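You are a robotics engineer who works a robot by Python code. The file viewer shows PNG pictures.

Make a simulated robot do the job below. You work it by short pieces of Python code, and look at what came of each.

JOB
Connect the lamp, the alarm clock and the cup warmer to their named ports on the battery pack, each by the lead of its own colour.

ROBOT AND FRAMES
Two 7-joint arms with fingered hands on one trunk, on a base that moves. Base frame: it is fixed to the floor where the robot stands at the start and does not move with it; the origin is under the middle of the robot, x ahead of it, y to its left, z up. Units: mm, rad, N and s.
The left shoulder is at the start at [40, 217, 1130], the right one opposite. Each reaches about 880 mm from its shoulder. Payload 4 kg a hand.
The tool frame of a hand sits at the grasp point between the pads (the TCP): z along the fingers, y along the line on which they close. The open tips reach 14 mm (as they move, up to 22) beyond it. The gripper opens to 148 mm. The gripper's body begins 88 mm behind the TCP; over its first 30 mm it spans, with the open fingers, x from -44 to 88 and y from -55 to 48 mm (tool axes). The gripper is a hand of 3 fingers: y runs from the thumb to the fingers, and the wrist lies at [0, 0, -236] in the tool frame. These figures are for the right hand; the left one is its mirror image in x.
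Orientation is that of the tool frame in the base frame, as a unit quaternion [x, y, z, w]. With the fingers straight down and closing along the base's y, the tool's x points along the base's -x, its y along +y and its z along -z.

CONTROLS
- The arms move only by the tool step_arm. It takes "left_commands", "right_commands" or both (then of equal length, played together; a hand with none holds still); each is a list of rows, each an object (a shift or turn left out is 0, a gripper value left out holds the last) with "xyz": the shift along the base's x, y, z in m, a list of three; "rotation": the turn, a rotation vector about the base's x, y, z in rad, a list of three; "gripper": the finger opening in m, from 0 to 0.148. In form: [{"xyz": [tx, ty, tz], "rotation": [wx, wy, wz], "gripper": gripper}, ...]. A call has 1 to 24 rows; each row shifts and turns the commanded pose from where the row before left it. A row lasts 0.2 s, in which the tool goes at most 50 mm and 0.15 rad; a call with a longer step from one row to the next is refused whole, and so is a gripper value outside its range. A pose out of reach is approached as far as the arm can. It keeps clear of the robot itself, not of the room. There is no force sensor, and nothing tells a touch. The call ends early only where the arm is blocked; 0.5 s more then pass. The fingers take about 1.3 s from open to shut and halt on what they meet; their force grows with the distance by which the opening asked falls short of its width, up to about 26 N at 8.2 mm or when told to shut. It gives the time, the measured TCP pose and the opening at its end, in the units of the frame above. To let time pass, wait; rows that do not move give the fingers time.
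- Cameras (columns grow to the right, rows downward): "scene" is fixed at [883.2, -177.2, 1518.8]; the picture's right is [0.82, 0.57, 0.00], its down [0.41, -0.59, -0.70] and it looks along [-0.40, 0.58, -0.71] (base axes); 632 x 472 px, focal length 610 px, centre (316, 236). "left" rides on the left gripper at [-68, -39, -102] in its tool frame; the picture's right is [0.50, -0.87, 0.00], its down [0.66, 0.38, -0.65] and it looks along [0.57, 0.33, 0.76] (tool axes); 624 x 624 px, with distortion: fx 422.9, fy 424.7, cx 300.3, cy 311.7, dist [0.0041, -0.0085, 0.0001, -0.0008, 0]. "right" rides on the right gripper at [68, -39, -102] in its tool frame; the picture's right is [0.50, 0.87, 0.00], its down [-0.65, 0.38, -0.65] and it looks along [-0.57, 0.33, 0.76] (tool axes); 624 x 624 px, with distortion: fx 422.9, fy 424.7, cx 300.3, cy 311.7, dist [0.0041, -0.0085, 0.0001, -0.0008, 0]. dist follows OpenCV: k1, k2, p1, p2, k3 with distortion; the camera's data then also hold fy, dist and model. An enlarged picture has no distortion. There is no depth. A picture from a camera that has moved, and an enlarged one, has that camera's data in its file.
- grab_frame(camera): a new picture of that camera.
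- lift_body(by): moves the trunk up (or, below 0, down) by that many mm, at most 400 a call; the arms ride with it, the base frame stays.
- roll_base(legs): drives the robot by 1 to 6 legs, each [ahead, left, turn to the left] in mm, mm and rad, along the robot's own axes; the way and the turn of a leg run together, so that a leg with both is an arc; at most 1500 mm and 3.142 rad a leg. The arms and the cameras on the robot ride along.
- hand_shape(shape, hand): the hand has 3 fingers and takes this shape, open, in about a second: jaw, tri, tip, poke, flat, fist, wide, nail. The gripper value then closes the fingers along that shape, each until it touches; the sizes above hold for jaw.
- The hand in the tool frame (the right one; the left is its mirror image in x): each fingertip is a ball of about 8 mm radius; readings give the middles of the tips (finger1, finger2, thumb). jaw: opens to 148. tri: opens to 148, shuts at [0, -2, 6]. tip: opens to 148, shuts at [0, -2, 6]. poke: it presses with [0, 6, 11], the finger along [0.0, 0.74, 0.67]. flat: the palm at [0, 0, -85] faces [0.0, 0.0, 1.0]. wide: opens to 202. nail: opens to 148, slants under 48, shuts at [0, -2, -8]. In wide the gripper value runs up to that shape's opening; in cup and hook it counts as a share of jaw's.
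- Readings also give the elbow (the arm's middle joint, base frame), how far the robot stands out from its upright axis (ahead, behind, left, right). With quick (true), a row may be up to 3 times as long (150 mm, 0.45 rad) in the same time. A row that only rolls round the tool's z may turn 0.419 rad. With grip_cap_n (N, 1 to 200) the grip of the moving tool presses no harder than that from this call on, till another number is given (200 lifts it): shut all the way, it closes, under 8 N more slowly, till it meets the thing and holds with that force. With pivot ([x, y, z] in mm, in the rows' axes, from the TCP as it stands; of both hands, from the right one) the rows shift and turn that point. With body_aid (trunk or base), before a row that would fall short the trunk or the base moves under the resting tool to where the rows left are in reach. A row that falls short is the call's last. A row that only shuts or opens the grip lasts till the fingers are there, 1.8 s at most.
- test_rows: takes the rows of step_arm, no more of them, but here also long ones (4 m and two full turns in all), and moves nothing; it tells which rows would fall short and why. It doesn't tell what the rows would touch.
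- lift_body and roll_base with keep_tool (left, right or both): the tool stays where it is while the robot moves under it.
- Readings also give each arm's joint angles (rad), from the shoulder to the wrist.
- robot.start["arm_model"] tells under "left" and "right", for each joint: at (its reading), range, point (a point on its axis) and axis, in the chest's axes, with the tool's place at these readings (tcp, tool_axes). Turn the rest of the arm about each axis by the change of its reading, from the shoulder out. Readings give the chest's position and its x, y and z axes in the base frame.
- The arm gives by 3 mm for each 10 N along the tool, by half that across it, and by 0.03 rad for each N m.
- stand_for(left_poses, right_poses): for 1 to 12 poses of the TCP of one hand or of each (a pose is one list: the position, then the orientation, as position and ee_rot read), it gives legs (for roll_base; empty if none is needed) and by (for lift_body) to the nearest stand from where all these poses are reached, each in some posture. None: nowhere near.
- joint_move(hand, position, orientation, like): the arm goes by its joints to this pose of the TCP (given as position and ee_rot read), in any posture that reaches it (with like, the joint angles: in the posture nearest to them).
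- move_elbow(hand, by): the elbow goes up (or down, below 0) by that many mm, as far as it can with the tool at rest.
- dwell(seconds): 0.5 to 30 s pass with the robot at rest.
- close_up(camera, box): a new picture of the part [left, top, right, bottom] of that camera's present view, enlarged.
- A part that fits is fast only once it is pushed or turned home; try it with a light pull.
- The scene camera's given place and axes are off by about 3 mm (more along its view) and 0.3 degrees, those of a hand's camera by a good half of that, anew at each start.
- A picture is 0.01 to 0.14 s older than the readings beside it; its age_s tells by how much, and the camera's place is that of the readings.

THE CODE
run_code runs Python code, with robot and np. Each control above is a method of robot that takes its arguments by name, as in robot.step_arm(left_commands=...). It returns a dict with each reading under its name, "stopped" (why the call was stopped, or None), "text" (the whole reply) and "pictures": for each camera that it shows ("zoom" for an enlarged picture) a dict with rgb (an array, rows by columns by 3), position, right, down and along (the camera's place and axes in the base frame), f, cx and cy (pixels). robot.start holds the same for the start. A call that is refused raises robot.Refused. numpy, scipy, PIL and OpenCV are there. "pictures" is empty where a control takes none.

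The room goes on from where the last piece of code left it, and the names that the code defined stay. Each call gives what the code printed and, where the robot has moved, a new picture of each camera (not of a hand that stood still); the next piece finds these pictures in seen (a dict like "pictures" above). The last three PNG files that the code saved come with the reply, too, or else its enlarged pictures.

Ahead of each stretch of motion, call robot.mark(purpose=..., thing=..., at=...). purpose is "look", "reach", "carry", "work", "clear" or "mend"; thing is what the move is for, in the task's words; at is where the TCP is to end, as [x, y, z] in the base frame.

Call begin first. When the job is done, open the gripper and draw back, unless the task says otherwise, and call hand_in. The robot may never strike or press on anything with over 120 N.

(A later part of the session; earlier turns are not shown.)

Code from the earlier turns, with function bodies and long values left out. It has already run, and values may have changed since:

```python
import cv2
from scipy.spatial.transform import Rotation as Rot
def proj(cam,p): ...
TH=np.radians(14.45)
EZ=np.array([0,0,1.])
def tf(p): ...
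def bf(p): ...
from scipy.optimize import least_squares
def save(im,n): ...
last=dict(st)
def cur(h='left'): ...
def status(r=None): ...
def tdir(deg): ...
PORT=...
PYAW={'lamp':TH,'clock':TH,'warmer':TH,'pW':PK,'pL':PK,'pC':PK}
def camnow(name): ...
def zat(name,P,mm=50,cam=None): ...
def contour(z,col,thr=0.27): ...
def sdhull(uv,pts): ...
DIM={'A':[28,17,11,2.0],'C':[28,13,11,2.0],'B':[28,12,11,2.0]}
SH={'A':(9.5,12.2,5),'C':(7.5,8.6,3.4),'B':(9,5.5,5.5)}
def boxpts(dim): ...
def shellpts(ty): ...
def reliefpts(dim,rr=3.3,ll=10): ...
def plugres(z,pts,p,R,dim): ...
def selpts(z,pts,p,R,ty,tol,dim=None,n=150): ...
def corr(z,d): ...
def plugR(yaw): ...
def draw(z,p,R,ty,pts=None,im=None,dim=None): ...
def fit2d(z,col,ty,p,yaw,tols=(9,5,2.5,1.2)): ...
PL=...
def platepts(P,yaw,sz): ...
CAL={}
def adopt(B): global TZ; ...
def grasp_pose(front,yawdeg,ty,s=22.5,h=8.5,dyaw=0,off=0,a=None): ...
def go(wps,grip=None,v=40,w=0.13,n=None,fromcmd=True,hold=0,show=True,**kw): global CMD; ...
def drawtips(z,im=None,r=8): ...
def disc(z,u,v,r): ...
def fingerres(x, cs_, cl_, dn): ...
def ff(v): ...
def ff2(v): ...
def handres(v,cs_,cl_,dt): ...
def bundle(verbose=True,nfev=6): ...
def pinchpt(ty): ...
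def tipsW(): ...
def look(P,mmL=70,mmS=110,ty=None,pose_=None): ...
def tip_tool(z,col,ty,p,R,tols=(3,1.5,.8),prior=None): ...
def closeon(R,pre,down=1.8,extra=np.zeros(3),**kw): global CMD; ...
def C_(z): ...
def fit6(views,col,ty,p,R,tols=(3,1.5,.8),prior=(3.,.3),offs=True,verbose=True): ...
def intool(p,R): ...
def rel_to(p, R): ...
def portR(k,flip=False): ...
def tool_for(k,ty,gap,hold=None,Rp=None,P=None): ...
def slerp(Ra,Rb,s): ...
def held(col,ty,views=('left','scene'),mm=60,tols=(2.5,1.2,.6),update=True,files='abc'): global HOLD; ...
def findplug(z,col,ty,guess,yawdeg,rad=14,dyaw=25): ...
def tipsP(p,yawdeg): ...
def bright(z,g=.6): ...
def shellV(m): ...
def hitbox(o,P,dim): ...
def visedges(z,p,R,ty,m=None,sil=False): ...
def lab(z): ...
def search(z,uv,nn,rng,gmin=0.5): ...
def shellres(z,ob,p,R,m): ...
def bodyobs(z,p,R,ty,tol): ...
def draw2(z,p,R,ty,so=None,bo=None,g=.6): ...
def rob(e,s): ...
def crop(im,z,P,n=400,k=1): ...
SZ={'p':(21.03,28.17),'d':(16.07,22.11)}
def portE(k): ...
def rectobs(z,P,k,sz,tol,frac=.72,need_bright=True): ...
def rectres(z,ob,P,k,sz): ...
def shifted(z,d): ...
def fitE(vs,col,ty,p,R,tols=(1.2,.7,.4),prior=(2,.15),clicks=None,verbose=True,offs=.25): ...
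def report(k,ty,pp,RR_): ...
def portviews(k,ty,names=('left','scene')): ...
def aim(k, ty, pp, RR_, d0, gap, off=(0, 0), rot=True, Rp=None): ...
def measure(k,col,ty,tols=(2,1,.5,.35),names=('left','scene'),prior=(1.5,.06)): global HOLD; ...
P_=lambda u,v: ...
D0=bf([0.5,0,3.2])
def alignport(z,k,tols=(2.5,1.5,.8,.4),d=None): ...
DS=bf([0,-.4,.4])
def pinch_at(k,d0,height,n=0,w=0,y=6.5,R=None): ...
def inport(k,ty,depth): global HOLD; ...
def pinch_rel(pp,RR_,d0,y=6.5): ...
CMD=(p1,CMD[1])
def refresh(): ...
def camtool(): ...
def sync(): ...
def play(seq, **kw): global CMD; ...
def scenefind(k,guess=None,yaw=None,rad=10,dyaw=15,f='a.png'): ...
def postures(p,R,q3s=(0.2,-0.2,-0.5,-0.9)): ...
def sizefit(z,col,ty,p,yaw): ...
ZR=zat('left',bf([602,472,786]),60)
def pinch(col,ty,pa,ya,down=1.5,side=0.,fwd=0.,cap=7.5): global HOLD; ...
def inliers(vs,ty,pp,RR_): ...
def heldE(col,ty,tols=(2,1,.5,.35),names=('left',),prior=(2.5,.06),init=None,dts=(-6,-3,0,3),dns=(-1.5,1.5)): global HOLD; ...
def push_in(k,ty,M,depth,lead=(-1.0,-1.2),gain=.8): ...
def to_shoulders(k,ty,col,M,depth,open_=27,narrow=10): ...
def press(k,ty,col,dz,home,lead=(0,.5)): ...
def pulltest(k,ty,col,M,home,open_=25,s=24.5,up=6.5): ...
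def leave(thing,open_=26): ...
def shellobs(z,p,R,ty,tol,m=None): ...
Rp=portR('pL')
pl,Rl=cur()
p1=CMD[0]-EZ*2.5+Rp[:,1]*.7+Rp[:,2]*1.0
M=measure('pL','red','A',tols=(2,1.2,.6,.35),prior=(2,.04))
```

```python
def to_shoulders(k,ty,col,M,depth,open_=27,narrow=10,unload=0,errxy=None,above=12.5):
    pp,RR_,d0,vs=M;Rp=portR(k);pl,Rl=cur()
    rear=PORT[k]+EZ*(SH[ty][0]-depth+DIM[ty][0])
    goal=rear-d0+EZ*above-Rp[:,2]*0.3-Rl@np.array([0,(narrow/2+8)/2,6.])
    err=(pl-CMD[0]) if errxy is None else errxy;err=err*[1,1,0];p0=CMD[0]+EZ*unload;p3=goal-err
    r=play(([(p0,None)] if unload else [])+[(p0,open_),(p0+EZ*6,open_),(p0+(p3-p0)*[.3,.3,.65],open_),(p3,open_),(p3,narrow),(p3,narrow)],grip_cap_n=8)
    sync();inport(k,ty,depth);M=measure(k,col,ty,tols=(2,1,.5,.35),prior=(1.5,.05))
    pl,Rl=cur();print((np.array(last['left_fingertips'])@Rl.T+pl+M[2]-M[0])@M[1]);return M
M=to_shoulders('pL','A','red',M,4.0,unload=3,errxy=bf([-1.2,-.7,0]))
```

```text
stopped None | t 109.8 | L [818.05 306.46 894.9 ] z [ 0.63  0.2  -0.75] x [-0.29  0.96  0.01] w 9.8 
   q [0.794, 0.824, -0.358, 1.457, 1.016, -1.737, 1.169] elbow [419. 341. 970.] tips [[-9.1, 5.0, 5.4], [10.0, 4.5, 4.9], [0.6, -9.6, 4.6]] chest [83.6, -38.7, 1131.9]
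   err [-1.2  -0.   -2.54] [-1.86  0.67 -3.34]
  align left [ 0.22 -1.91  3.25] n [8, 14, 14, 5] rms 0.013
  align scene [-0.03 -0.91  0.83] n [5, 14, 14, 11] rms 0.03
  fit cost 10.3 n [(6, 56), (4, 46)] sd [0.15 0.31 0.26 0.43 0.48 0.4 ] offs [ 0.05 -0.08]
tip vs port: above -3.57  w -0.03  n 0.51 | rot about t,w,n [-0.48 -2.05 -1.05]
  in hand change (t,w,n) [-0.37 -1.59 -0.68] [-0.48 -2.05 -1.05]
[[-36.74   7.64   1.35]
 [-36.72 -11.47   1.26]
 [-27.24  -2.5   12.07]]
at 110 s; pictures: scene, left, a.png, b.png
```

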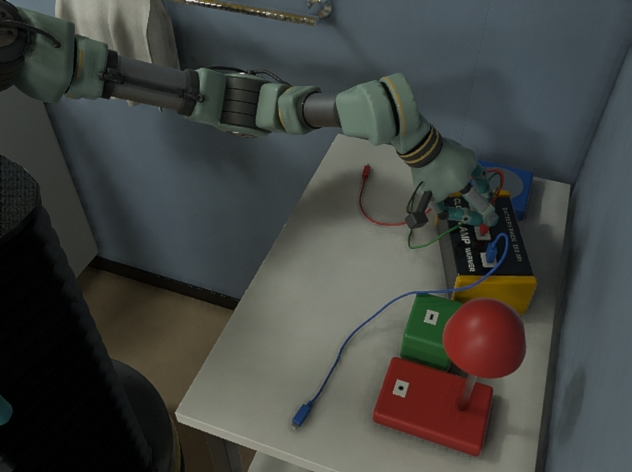

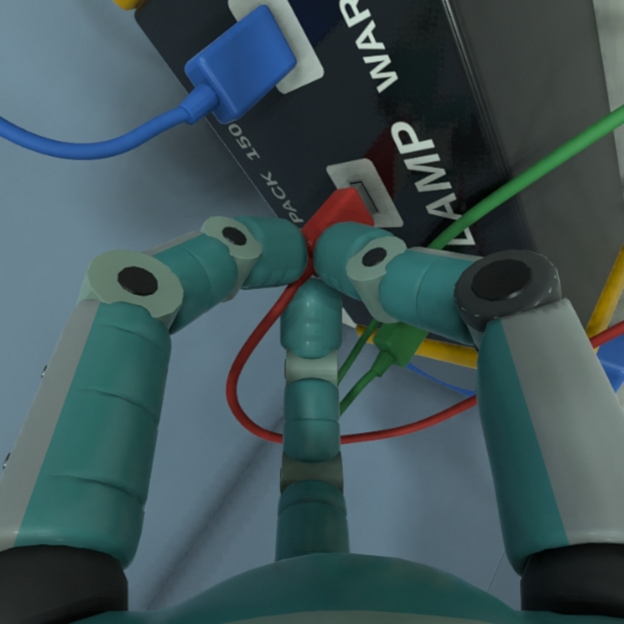

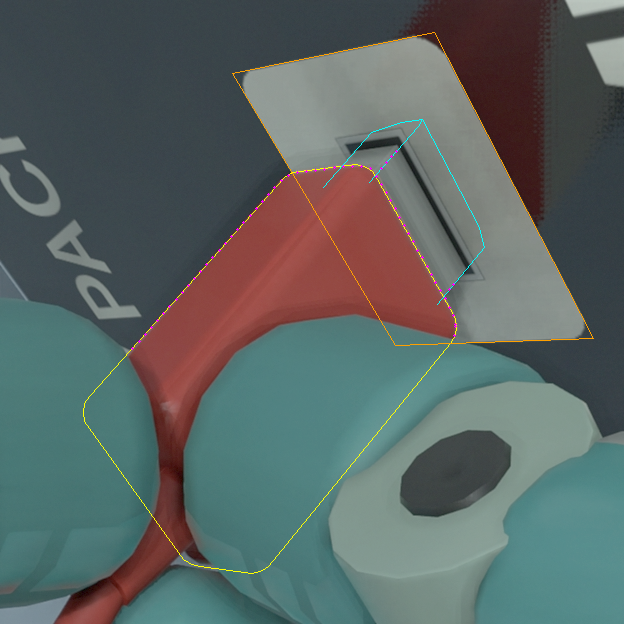

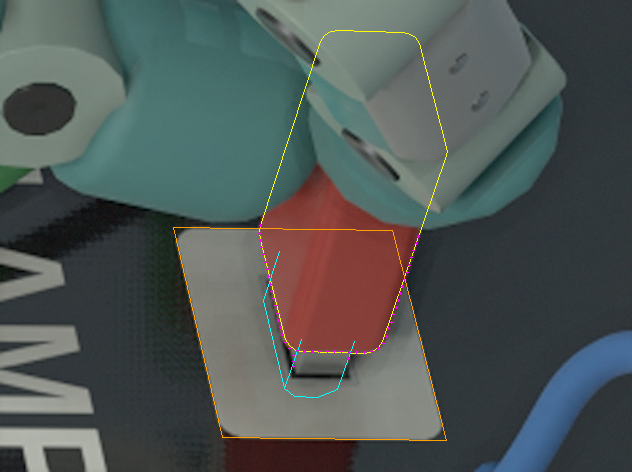

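```python
M=press('pL','A','red',17.5,7.6)
```

```text
stopped None | t 111.7 | L [818.64 306.72 887.5 ] z [ 0.64  0.21 -0.74] x [-0.29  0.96  0.01] w 11.4 
   q [0.768, 0.824, -0.358, 1.454, 0.979, -1.689, 1.161] elbow [417. 343. 969.] tips [[-10.7, 7.1, 5.3], [10.9, 6.9, 6.2], [0.0, -13.0, 6.0]] chest [81.8, -41.0, 1131.0]
   err [-0.15  0.42  7.56] [  0.97 -16.37   2.09]
  align left [ 0.93 -2.09  3.05] n [4, 10, 14, 4] rms 0.019
  align scene [-0.02 -0.71  0.62] n [0, 10, 14, 9] rms 0.028
  fit cost 20.5 n [(0, 49), (0, 43)] sd [0.17 0.29 0.24 0.5  0.55 0.42] offs [ 0.44 -0.94]
tip vs port: above -7.36  w -0.42  n 0.43 | rot about t,w,n [-1.56 -4.32 -3.05]
  in hand change (t,w,n) [-0.35 -2.1  -0.49] [-1.56 -4.32 -3.05]
[[-33.62   7.55   1.14]
 [-32.1  -13.94  -0.7 ]
 [-18.13  -3.41  13.76]]
at 112 s; pictures: scene, left, a.png, b.png
```

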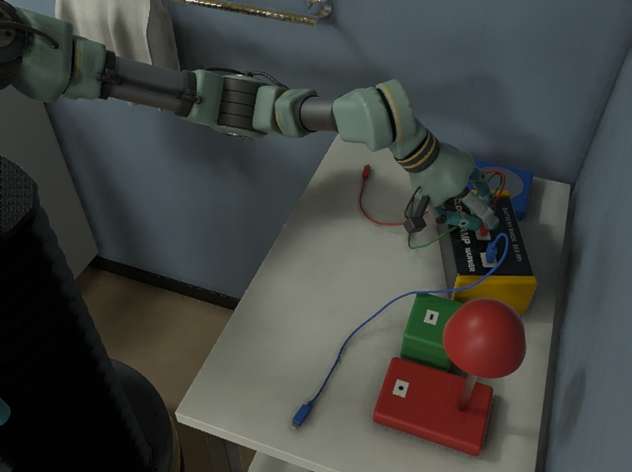

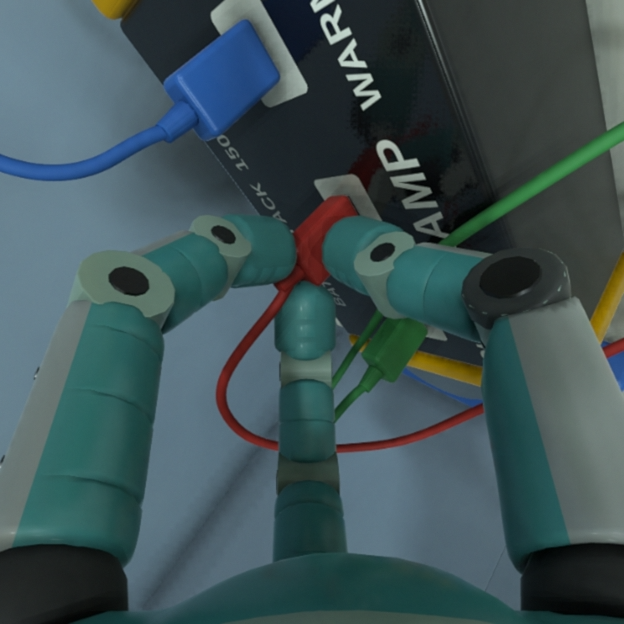

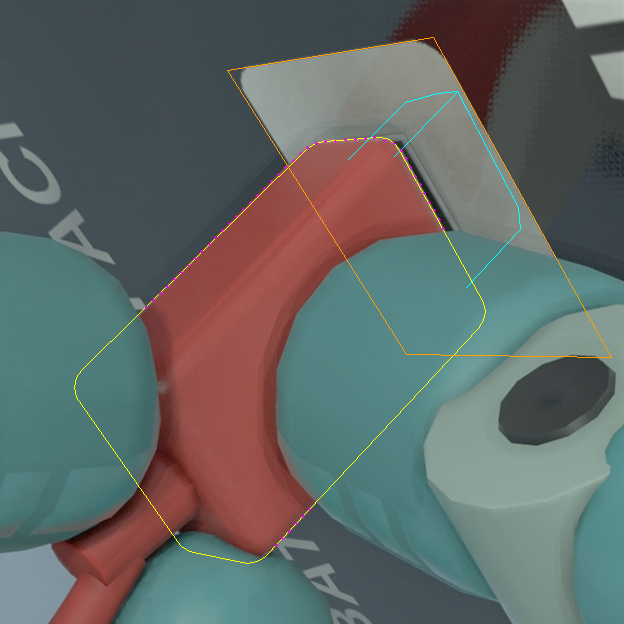

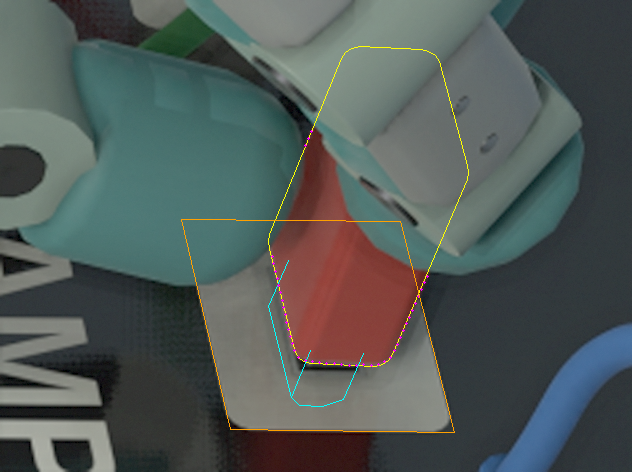

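```python
p1=CMD[0]-EZ*2.5+Rp[:,2]*2.2
r=play([(p1,None),(p1,None),(p1,None)])
sync();inport('pL','A',7.5);M=measure('pL','red','A',tols=(2,1.2,.6,.35),prior=(2,.04))
```

```text
stopped None | t 112.9 | L [815.4 305.8 876.5] z [ 0.63  0.2  -0.75] x [-0.29  0.96  0.02] w 10.8 
   q [0.752, 0.822, -0.361, 1.456, 0.977, -1.684, 1.164] elbow [413. 342. 965.] tips [[-16.6, 1.5, 5.6], [15.0, 2.5, 6.5], [0.0, -13.0, 6.0]] chest [82.4, -38.9, 1130.1]
   err [-1.3   0.21 -0.94] [ 0.65 -1.14  2.13]
  align left [ 0.5 -0.   3.2] n [0, 0, 0, 0] rms None
  align scene [-0.03 -0.64  0.55] n [0, 9, 14, 5] rms 0.028
  fit cost 1.7 n [(0, 9), (0, 20)] sd [0.25 0.55 0.55 1.33 1.49 1.47] offs [ 0.08 -0.07]
tip vs port: above -9.33  w -0.54  n -0.00 | rot about t,w,n [-0.23  0.3   1.36]
  in hand change (t,w,n) [ 1.83 -0.74  0.04] [-0.23  0.3   1.36]
at 113 s; pictures: scene, left, a.png, b.png
```

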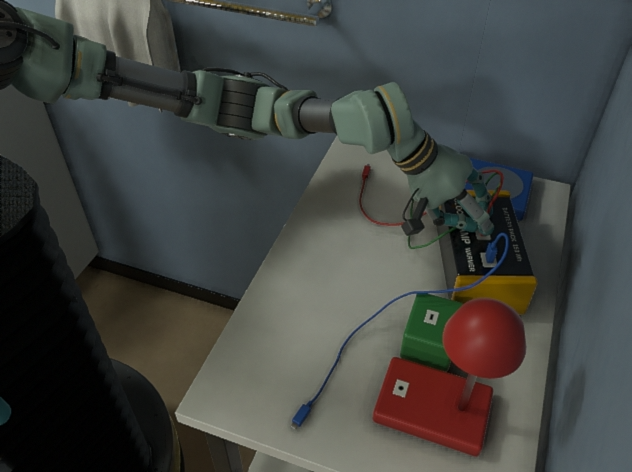

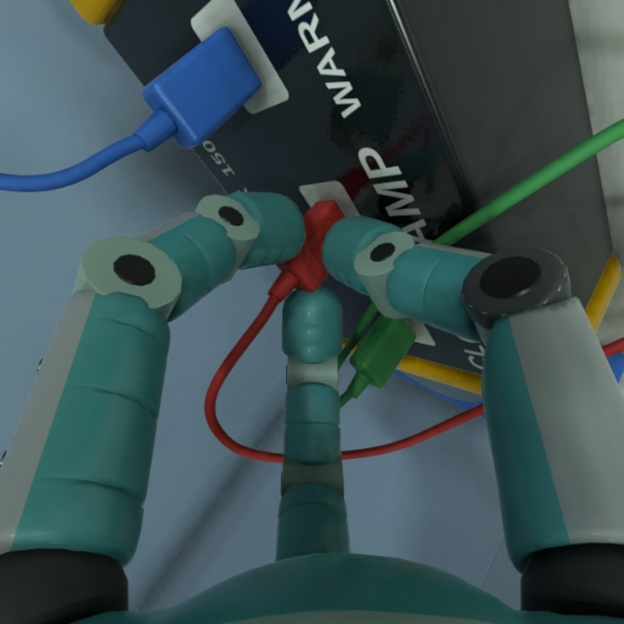

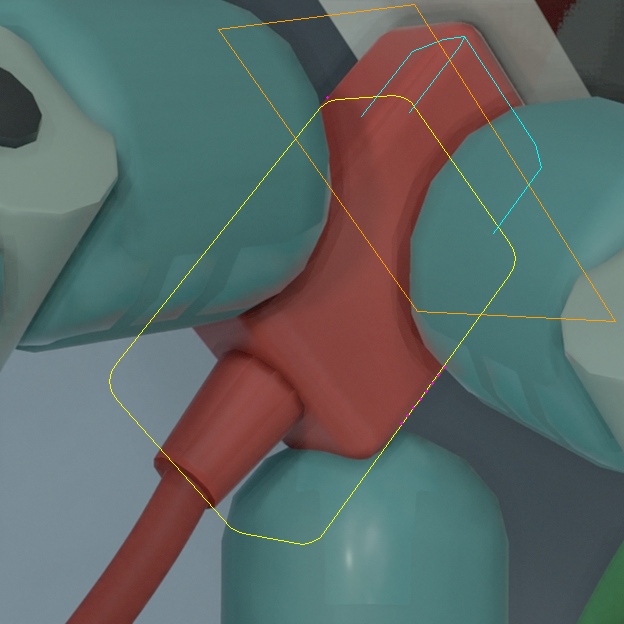

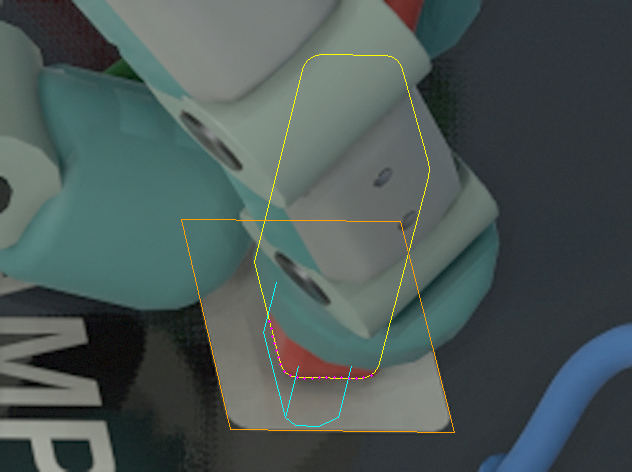

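```python
p_before=cur()[0];sync();print(tf(p_before),tf(cur()[0]))
z=zat('left',PORT['pL']-D0+EZ*10,70);zc=C_(z);im=bright(z)
for k in('pL','pW'): cv2.polylines(im,[np.round(proj(shifted(zc,D0),platepts(PORT[k],PYAW[k],SZ['p']))).astype(np.int32)],True,(255,160,0),1)
save(im,'c.png')
inport('pL','A',7.7);M=measure('pL','red','A',tols=(2,1.2,.6,.35),prior=(2,.04))
```

```text
[814.39 306.65 874.33] [814.39 306.65 874.33]
  align left [ 0.5 -0.   3.2] n [0, 0, 0, 0] rms None
  align scene [-0.03 -0.65  0.56] n [0, 9, 14, 5] rms 0.029
  fit cost 1.5 n [(0, 10), (0, 20)] sd [0.23 0.44 0.34 1.35 1.45 1.22] offs [ 0.08 -0.15]
tip vs port: above -9.52  w -0.66  n -0.03 | rot about t,w,n [-0.35  0.16  1.16]
  in hand change (t,w,n) [ 1.82 -0.83 -0.  ] [-0.35  0.16  1.16]
at 113 s; pictures: c.png, a.png, b.png
```

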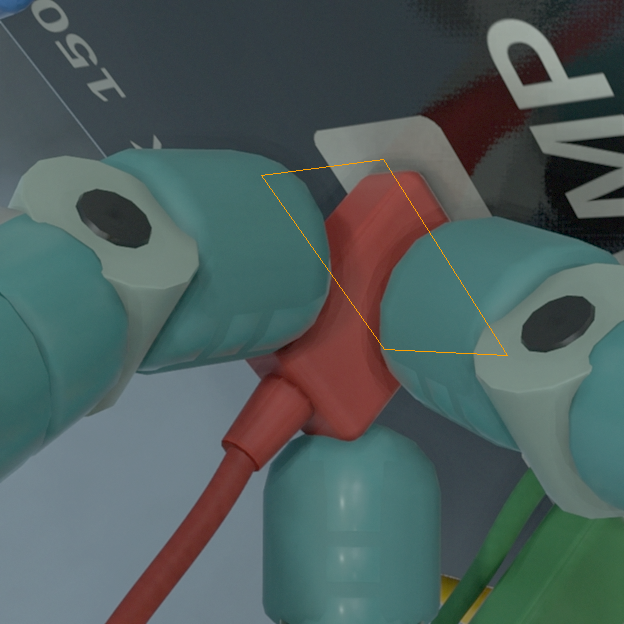

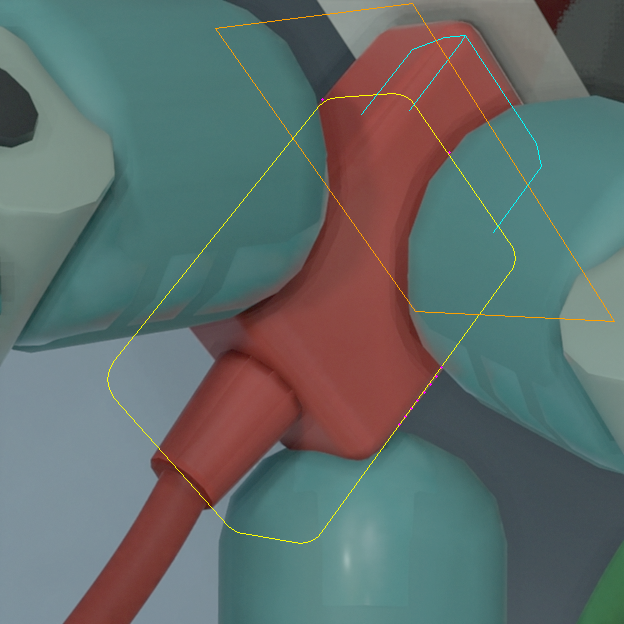

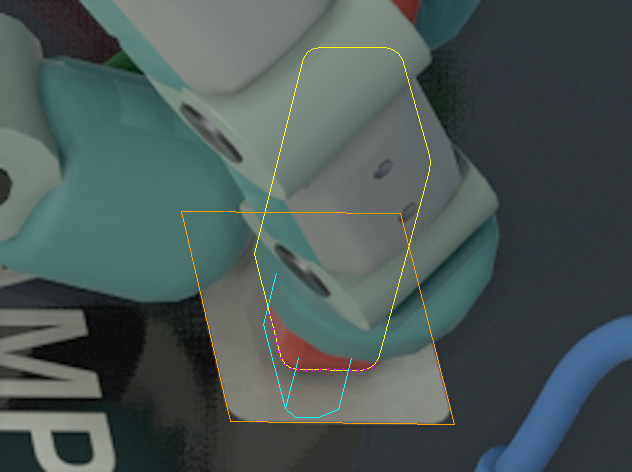

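```python
import inspect
names=[n for n,v in globals().items() if callable(v) and getattr(v,'__module__',None) in (None,'__main__',globals().get('__name__')) and not n.startswith('_')]
print(names)
status()
```

```text
['ray', 'onz', 'tri', 'proj', 'zoom', 'ortho', 'tf', 'bf', 'pose', 'onplane', 'fk', 'unit', 'toolR', 'ik', 'pick_pose', 'ins_pose', 'chest', 'rotv', 'wrap', 'pk1', 'pk2', 'iks', 'ortho_t', 'save', 'showpath', 'fkf', 'clear', 'armclear', 'pathcost', 'upd', 'cur', 'status', 'mkpath', 'torows', 'tdir', 'pathcost2', 'pathcost3', 'jm', 'pathcost4', 'cost5', 'camnow', 'zat', 'sample', 'platequad', 'quad_from', 'obsport', 'chroma', 'teal', 'contour', 'sdhull', 'boxpts', 'shellpts', 'reliefpts', 'plugres', 'selpts', 'corr', 'plugR', 'draw', 'fit2d', 'platepts', 'bundle', 'adopt', 'pinchpt', 'grasp_pose', 'go', 'drawtips', 'disc', 'f', 'fingerres', 'ff', 'ff2', 'handres', 'tipsW', 'look', 'bright', 'tip_tool', 'closeon', 'C_', 'fit6', 'intool', 'rel_to', 'portR', 'tool_for', 'slerp', 'held', 'findplug', 'tipsP', 'shellV', 'hitbox', 'visedges', 'lab', 'search', 'shellobs', 'shellres', 'bodyobs', 'draw2', 'rob', 'crop', 'PP', 'portE', 'rectobs', 'rectres', 'shifted', 'alignport', 'fitE', 'report', 'portviews', 'aim', 'measure', 'P_', 'pinch_at', 'inport', 'pinch_rel', 'refresh', 'camtool', 'sync', 'play', 'scenefind', 'postures', 'sizefit', 'pinch', 'heldE', 'inliers', 'push_in', 'to_shoulders', 'press', 'pulltest', 'leave']
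stopped None | t 112.9 | L [814.39 306.65 874.33] z [ 0.63  0.21 -0.75] x [-0.29  0.96  0.02] w 10.8 
   q [0.752, 0.822, -0.361, 1.456, 0.977, -1.684, 1.164] elbow [413. 342. 965.] tips [[-16.6, 1.5, 5.6], [15.0, 2.5, 6.5], [0.0, -13.0, 6.0]] chest [82.4, -38.9, 1130.1]
at 113 s; pictures: none, as the robot has not moved
```

```python
sync();print(tf(cur()[0]),tf(CMD[0]))
a,b=look(PORT['pL']+EZ*12,70,110)
save(bright(a,.7),'a.png');save(bright(b,.7),'b.png');save(camnow('scene')['rgb'],'c.png')
for z in (a,b): print(proj(z,platepts(PORT['pL'],PYAW['pL'],SZ['p'])))
```

```text
[814.39 306.65 874.33] [816.7  305.59 877.44]
[[375.41 322.31]
 [493.21 329.09]
 [365.23 134.94]
 [249.29 149.42]]
[[339.28 230.76]
 [249.91 229.26]
 [269.41 315.24]
 [360.71 316.8 ]]
at 113 s; pictures: a.png, b.png, c.png
```

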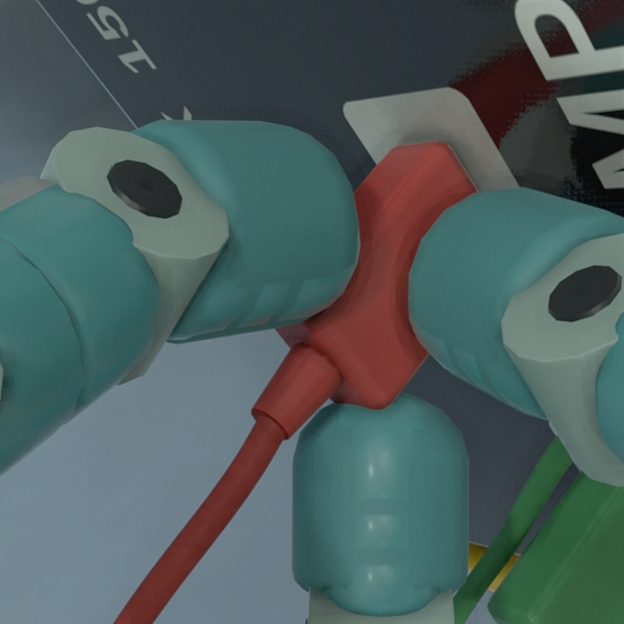

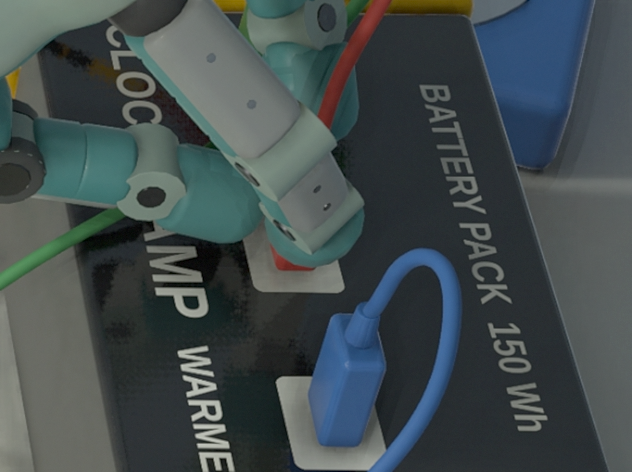

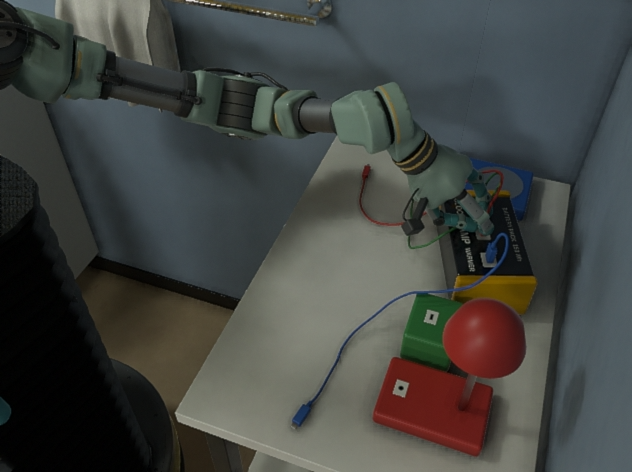

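```python
print(CAL,D0,DS)
ims=[]
for z,d in ((a,D0),(b,DS)):
    zc=shifted(C_(z),d);im=bright(z,.7)
    for k in('pW','pL','pC'):
        cv2.polylines(im,[np.round(proj(zc,platepts(PORT[k],PYAW[k],SZ['p']))).astype(np.int32)],True,(255,160,0),1)
    ims.append(im)
save(ims[0],'a.png');save(ims[1],'b.png')
z=zat('scene',PORT['pL'],260);s0=robot.start['pictures']['scene']
im=bright(z,.7);save(im,'c.png')
print({k:tf(PORT[k]) for k in PORT})
```

```text
{'scene': array([ 0.68,  3.51,  1.46, -0.54,  3.23,  5.54]), 'left': array([-2.29, -1.59,  0.72,  1.  , -2.16,  0.85]), 'right': array([-1.01,  3.18,  4.6 , -0.41, -2.58, -0.87])} [0.48 0.12 3.2 ] [ 0.1  -0.39  0.4 ]
{'lamp': array([773.17,  36.03, 806.27]), 'clock': array([787.1 , 136.6 , 840.15]), 'warmer': array([754.76, 496.41, 806.1 ]), 'pW': array([843.97, 255.7 , 855.01]), 'pL': array([826.18, 307.53, 855.08]), 'pC': array([808.33, 359.55, 855.05])}
at 113 s; pictures: a.png, b.png, c.png
```

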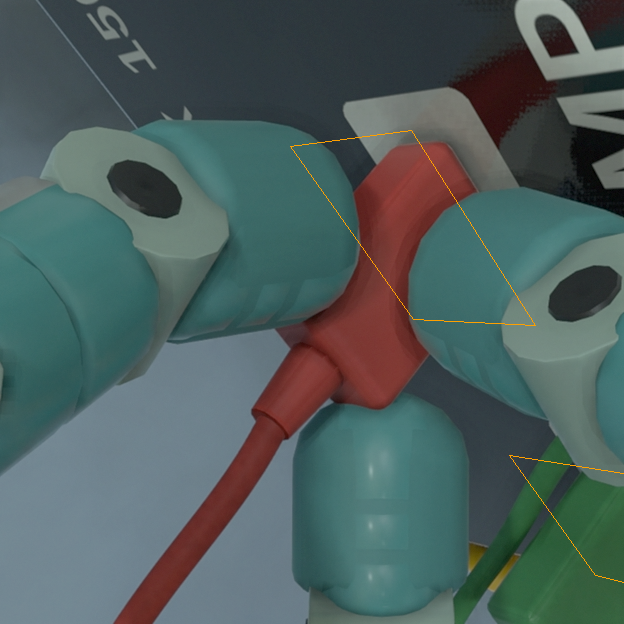

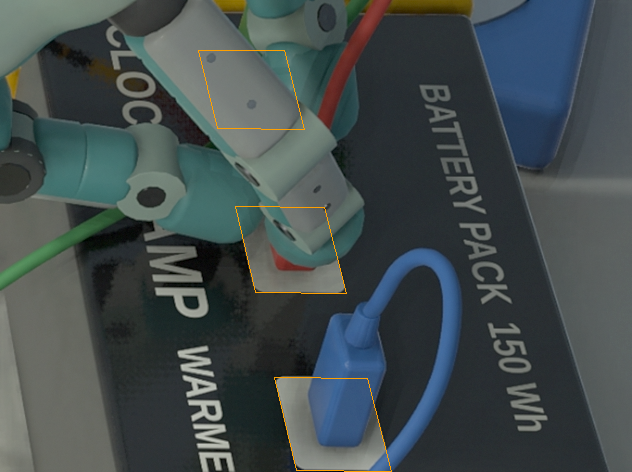

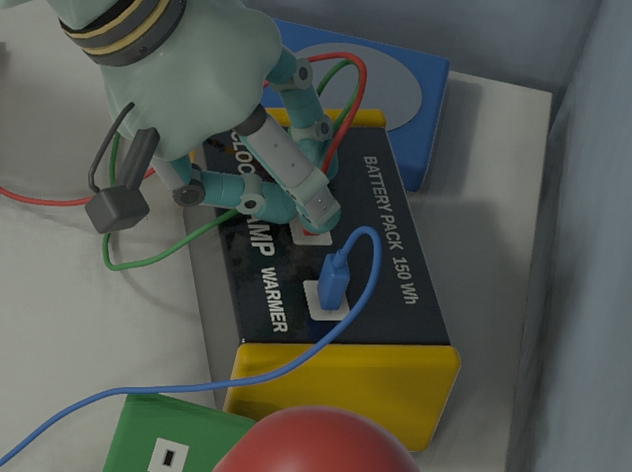

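```python
k='pL';ty='A';col='red';home=7.8
Rp=portR(k);Rl=CMD[1];p0=CMD[0]
goal=PORT[k]-D0+EZ*(SH[ty][0]-home+24.5)+Rp[:,2]*1.5-Rl@np.array([0,8.,6.])
print(tf(goal),tf(p0))
pside=goal.copy();pside[:2]=p0[:2]+(goal-p0)[:2]*.6;pside[2]-=.5;up=6.5
robot.mark(purpose='work',thing='light pull on the red plug',at=[float(v) for v in pside+EZ*up])
play([(pside,25),(pside,25),(pside,0),(pside,0),(pside+EZ*up*.5,None),(pside+EZ*up,None),(pside+EZ*up,None)],grip_cap_n=3.5)
ZCLIP=PORT[k][2]+.6;AVOID=k
sync();inport(k,ty,home);M=measure(k,col,ty,tols=(2.5,1.2,.6,.35),prior=(2,.04))
pl,Rl=cur();print((np.array(last['left_fingertips'])@Rl.T+pl+M[2]-M[0])@M[1])
```

```text
[814.71 304.17 876.32] [816.7  305.59 877.44]
stopped None | t 116.0 | L [815.77 306.43 879.2 ] z [ 0.63  0.2  -0.75] x [-0.29  0.96  0.01] w 6.3 
   q [0.757, 0.824, -0.358, 1.464, 0.991, -1.702, 1.171] elbow [416. 346. 964.] tips [[-13.8, 5.9, 6.1], [14.7, 6.7, 5.8], [0.5, -5.6, 5.3]] chest [84.5, -38.9, 1130.1]
   err [ 0.26  1.69 -3.12] [-5.51  0.58 -1.75]
  align left [ 1.54 -0.23  2.98] n [1, 7, 14, 4] rms 0.006
  align scene [-0.03 -0.55  0.46] n [0, 6, 14, 2] rms 0.024
  fit cost 2.2 n [(0, 28), (0, 15)] sd [0.17 0.3  0.28 1.1  1.12 1.28] offs [-0.05 -0.1 ]
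tip vs port: above -8.12  w -0.14  n -0.05 | rot about t,w,n [ 0.1  1.  -1.2]
  in hand change (t,w,n) [ 0.1  -0.51  1.  ] [ 0.1  1.  -1.2]
[[-24.55  12.84   2.  ]
 [-25.08 -15.64   0.63]
 [-17.59  -1.72  10.79]]
at 116 s; pictures: scene, left, a.png, b.png
```

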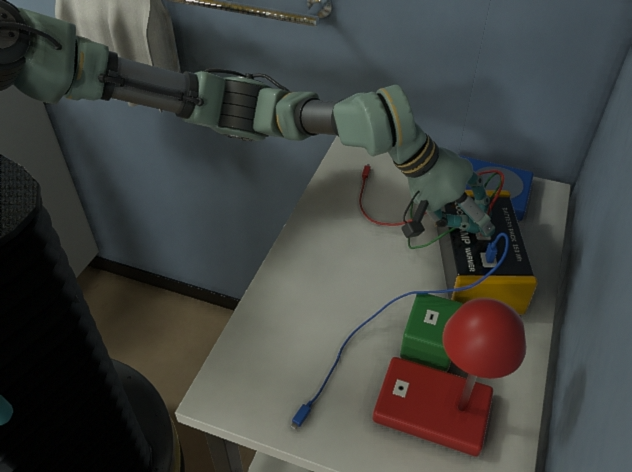

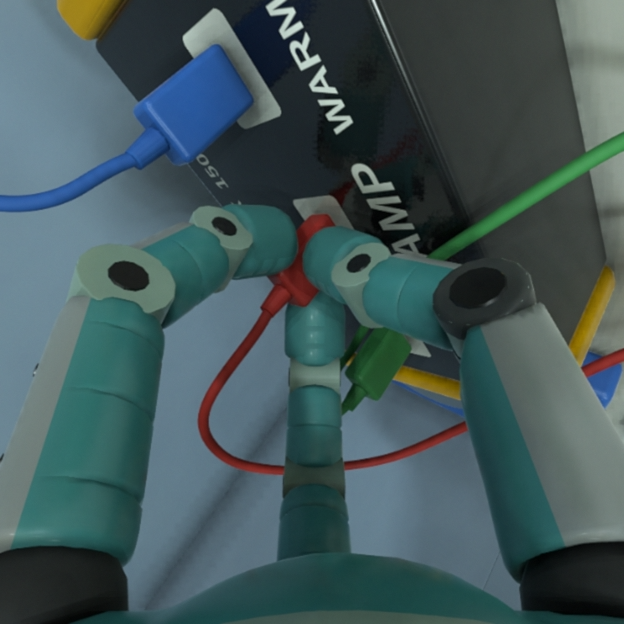

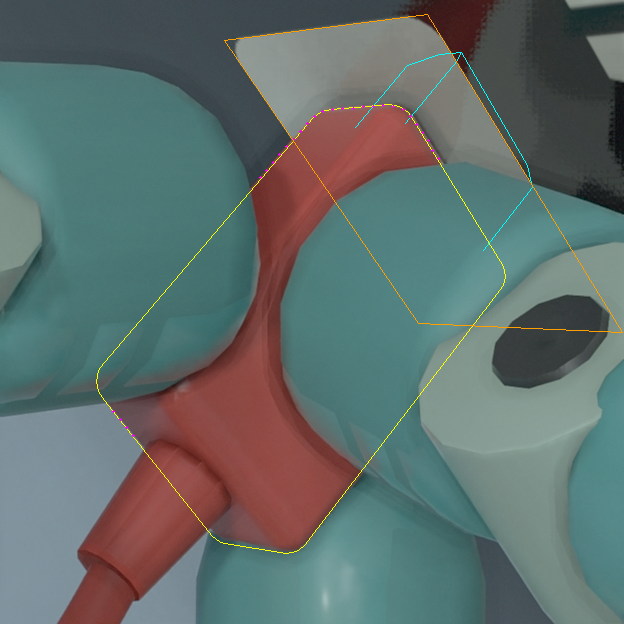

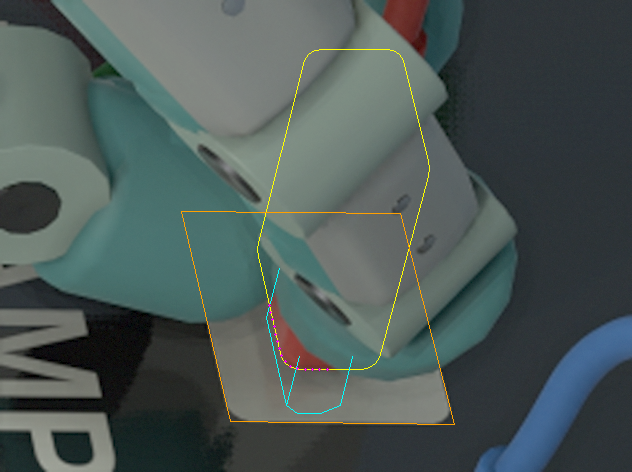

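```python
cr=camnow('right');cs=camnow('scene');cl=camnow('left')
save(bright(cr,.8),'a.png')
z=zat('scene',bf([690,430,800]),330,cs);save(bright(z,.7),'b.png')
z=zat('right',bf([690,450,800]),300,cr);save(bright(z,.7),'c.png')
print(PL)
```

```text
{'greenA': [np.float64(700.0162421776272), np.float64(-13.348373059536842), np.float64(-90.1654626937904)], 'blueC': [np.float64(652.9846462734042), np.float64(-40.20688593287899), np.float64(-91.95811900307237)], 'redA': [np.float64(615.2324111286765), np.float64(-48.254718152296036), np.float64(-88.44483893060405)], 'greenC': [np.float64(701.7816530727576), np.float64(515.0465595553765), np.float64(90.28673011443394)], 'blueA': [np.float64(657.9704165186077), np.float64(488.94715817981785), np.float64(90.29149893799023)], 'redB': [np.float64(603.1645365257112), np.float64(478.36472589282164), np.float64(91.33531547779798)]}
at 116 s; pictures: a.png, b.png, c.png
```

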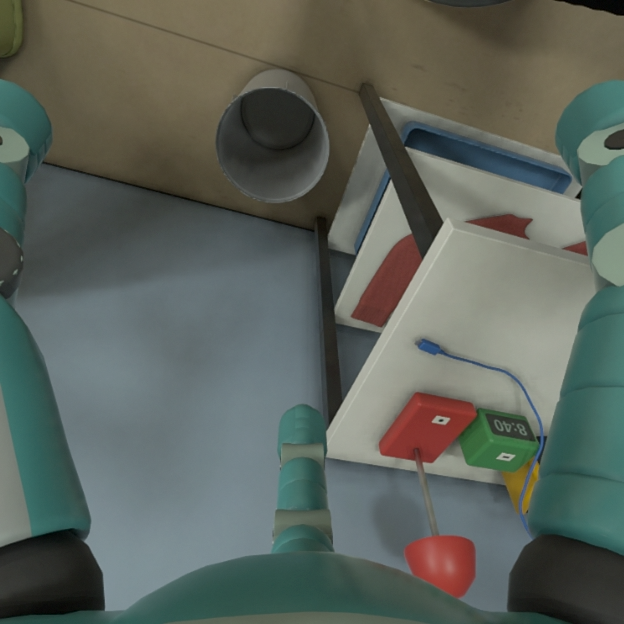

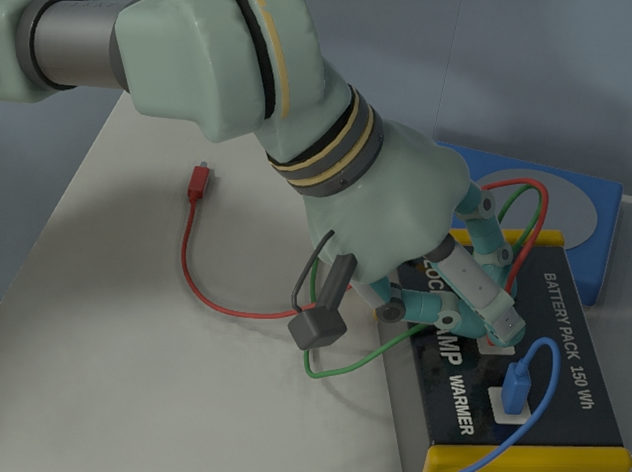

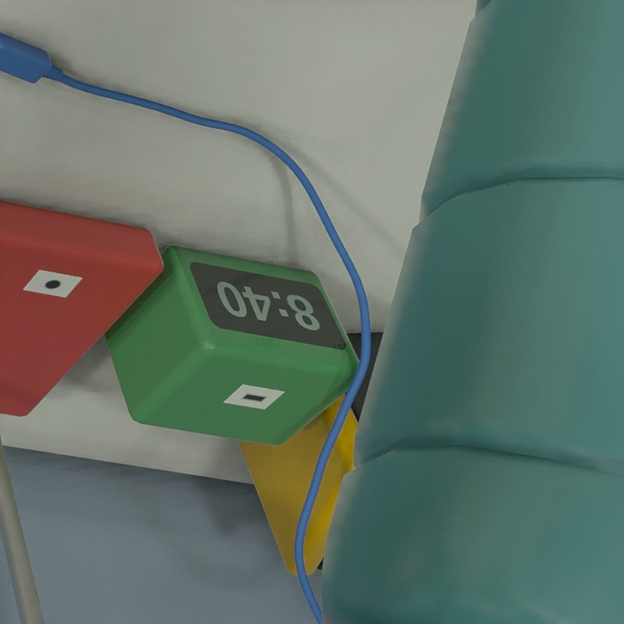

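```python
ZCLIP=None;AVOID=None
p,y=scenefind('redB',guess=[600,478],yaw=85,rad=12,dyaw=20)
save(bright(ZR,.7),'b.png')
z=zat('scene',PORT['lamp'],50);save(bright(z,.7),'c.png')
```

```text
scene redB [595.78 481.77 785.93] yaw 96.4 n 250 rms 0.29
at 116 s; pictures: a.png, b.png, c.png
```

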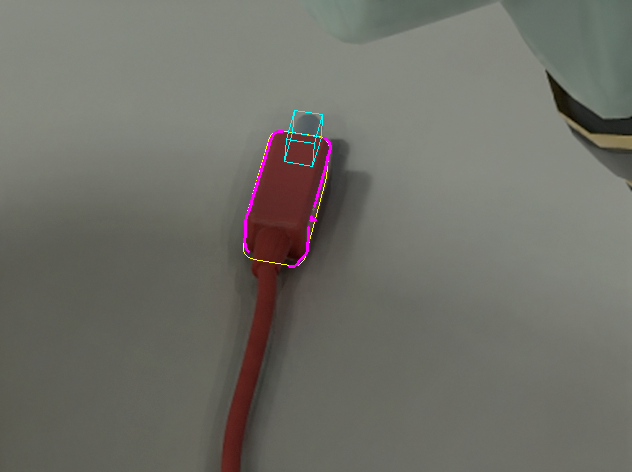

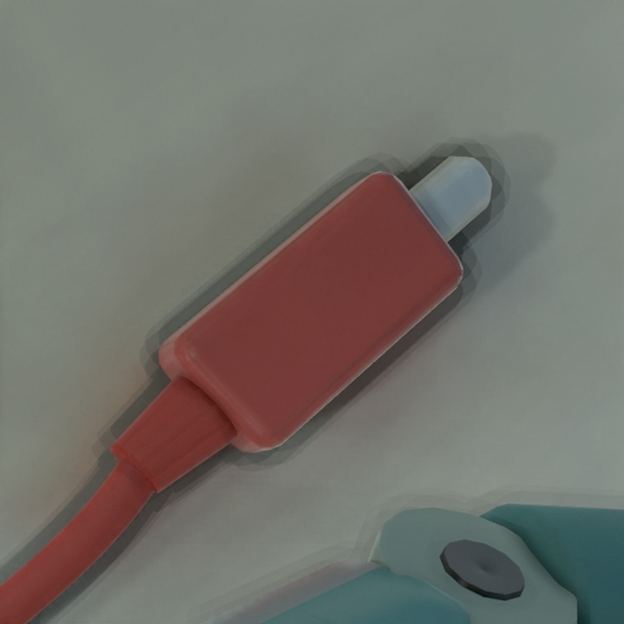

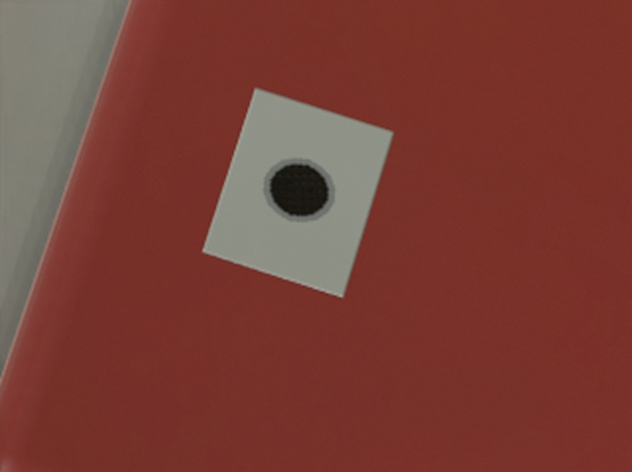

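```python
z=zat('scene',p-tdir(y)*14,55);save(bright(z,.6),'a.png')
BAR=[9.,2.75,1.7,1.9]  # length, radius, chamfer length, tip radius
ANG=np.linspace(0,2*np.pi,32,endpoint=False)
def barrelpts(m=None):
    l,r,c,rt=BAR if m is None else m
    return np.vstack([np.c_[np.full(32,s),rr*np.cos(ANG),rr*np.sin(ANG)] for s,rr in((-1.5,r),(l-c,r),(l,rt))])
def barrelobs(z,p,R,tol,m=None):
    P=barrelpts(m)@R.T+p;U=proj(z,P);s=z['f']/((p-z['position'])@z['along'])
    idx=cv2.convexHull(U.astype(np.float32),returnPoints=False)[:,0];idx=np.r_[idx,idx[:1]];h=U[idx];cum=np.r_[0,np.cumsum(np.linalg.norm(np.diff(h,axis=0),axis=1))]
    t=np.arange(0,cum[-1],.45*s);uv=np.c_[np.interp(t,cum,h[:,0]),np.interp(t,cum,h[:,1])];W=np.stack([np.interp(t,cum,P[idx,i]) for i in range(3)],1)
    tg=np.roll(uv,-1,0)-np.roll(uv,1,0);nn=np.c_[-tg[:,1],tg[:,0]];nn/=np.linalg.norm(nn,axis=1)[:,None]
    ok=(sdhull(proj(z,boxpts(DIM['B'])@R.T+p),uv)/s>DIM['B'][3]+.5)&((W-p)@R[:,0]>.3)
    if ZCLIP is not None: ok&=W[:,2]>ZCLIP
    out=[(0,0,q) for q in search(z,uv[ok],nn[ok],max(tol*s,2)) if q is not None]
    if AVOID is not None and out:
        q=np.array([o[2] for o in out]);g=abs(sdhull(proj(z,platepts(PORT[AVOID],PYAW[AVOID],SZ['d'])),q))/s>.22
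        for rr in RINGS: g&=abs(sdhull(proj(z,PORT[AVOID]+np.c_[rr*np.cos(ANG),rr*np.sin(ANG),0*ANG]),q))/s>.18
        out=[o for o,x in zip(out,g) if x]
    return out
def barrelres(z,ob,p,R,m=None):
    if not ob: return np.zeros(0)
    s=z['f']/((p-z['position'])@z['along']);return sdhull(proj(z,barrelpts(m)@R.T+p),np.array([o[2] for o in ob]))/s
RINGS=[]
_draw2=draw2 if 'draw2_old' not in globals() else draw2_old
draw2_old=_draw2
def draw2(z,p,R,ty,so=None,bo=None,g=.6):
    im=draw2_old(z,p,R,ty,so,bo,g)
    if ty=='B': cv2.polylines(im,[cv2.convexHull(np.round(proj(z,barrelpts()@R.T+p)).astype(np.int32))],True,(0,255,255),1)
    return im
# sizes from the earlier close picture
zr=C_(ZR);lab(zr);zr['_col']='red'
pr,yr,_=findplug(ZR,'red','B',bf([603,478,785]),91,rad=10,dyaw=15)
Rr=plugR(np.radians(yr)+TH)
x=np.r_[np.zeros(6),BAR]
for tol in (1.5,.8,.5,.3):
    pp=pr+x[:3];RR_=Rr@Rot.from_rotvec(x[3:6]/20).as_matrix();so=barrelobs(zr,pp,RR_,tol,x[6:]);bo=bodyobs(zr,pp,RR_,'B',tol);s=zr['f']/((pp-zr['position'])@zr['along'])
    def f(x):
        pp=pr+x[:3];RR_=Rr@Rot.from_rotvec(x[3:6]/20).as_matrix()
        return np.r_[rob(barrelres(zr,so,pp,RR_,x[6:]),.1),rob(plugres(zr,bo,pp,RR_,DIM['B'])-.5/s,.1),x[:3]/3,x[3:5]/.1,x[5]/3,(x[6:]-BAR)/1.]
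    sol=least_squares(f,x);x=sol.x
print(x,sol.cost,len(so),len(bo),tf(pr+x[:3]))
BAR0=list(BAR);BAR=list(x[6:]);save(draw2(zr,pr+x[:3],Rr@Rot.from_rotvec(x[3:6]/20).as_matrix(),'B',so,bo),'b.png')
# lamp hole
zl=alignport(C_(zat('scene',PORT['lamp'],40))|{'name':'scene'},'lamp')
im=bright(zl,.7)
for rr in (3.1,3.9): cv2.polylines(im,[np.round(proj(zl,PORT['lamp']+np.c_[rr*np.cos(ANG),rr*np.sin(ANG),0*ANG])).astype(np.int32)],True,(255,160,0),1)
cv2.polylines(im,[np.round(proj(zl,platepts(PORT['lamp'],PYAW['lamp'],SZ['d']))).astype(np.int32)],True,(255,160,0),1)
save(im,'c.png')
```

```text
left redB [599.53 485.03 785.93] yaw 91.5 n 175 rms 0.16
[ 0.25 -0.93  1.92  0.26  0.05 -0.    9.27  2.7   1.66  1.65] 49.480872633871044 38 97 [599.54 484.07 787.84]
  align scene [-0.05 -0.78  1.2 ] n [14, 14, 14, 14] rms 0.029
at 116 s; pictures: a.png, b.png, c.png
```

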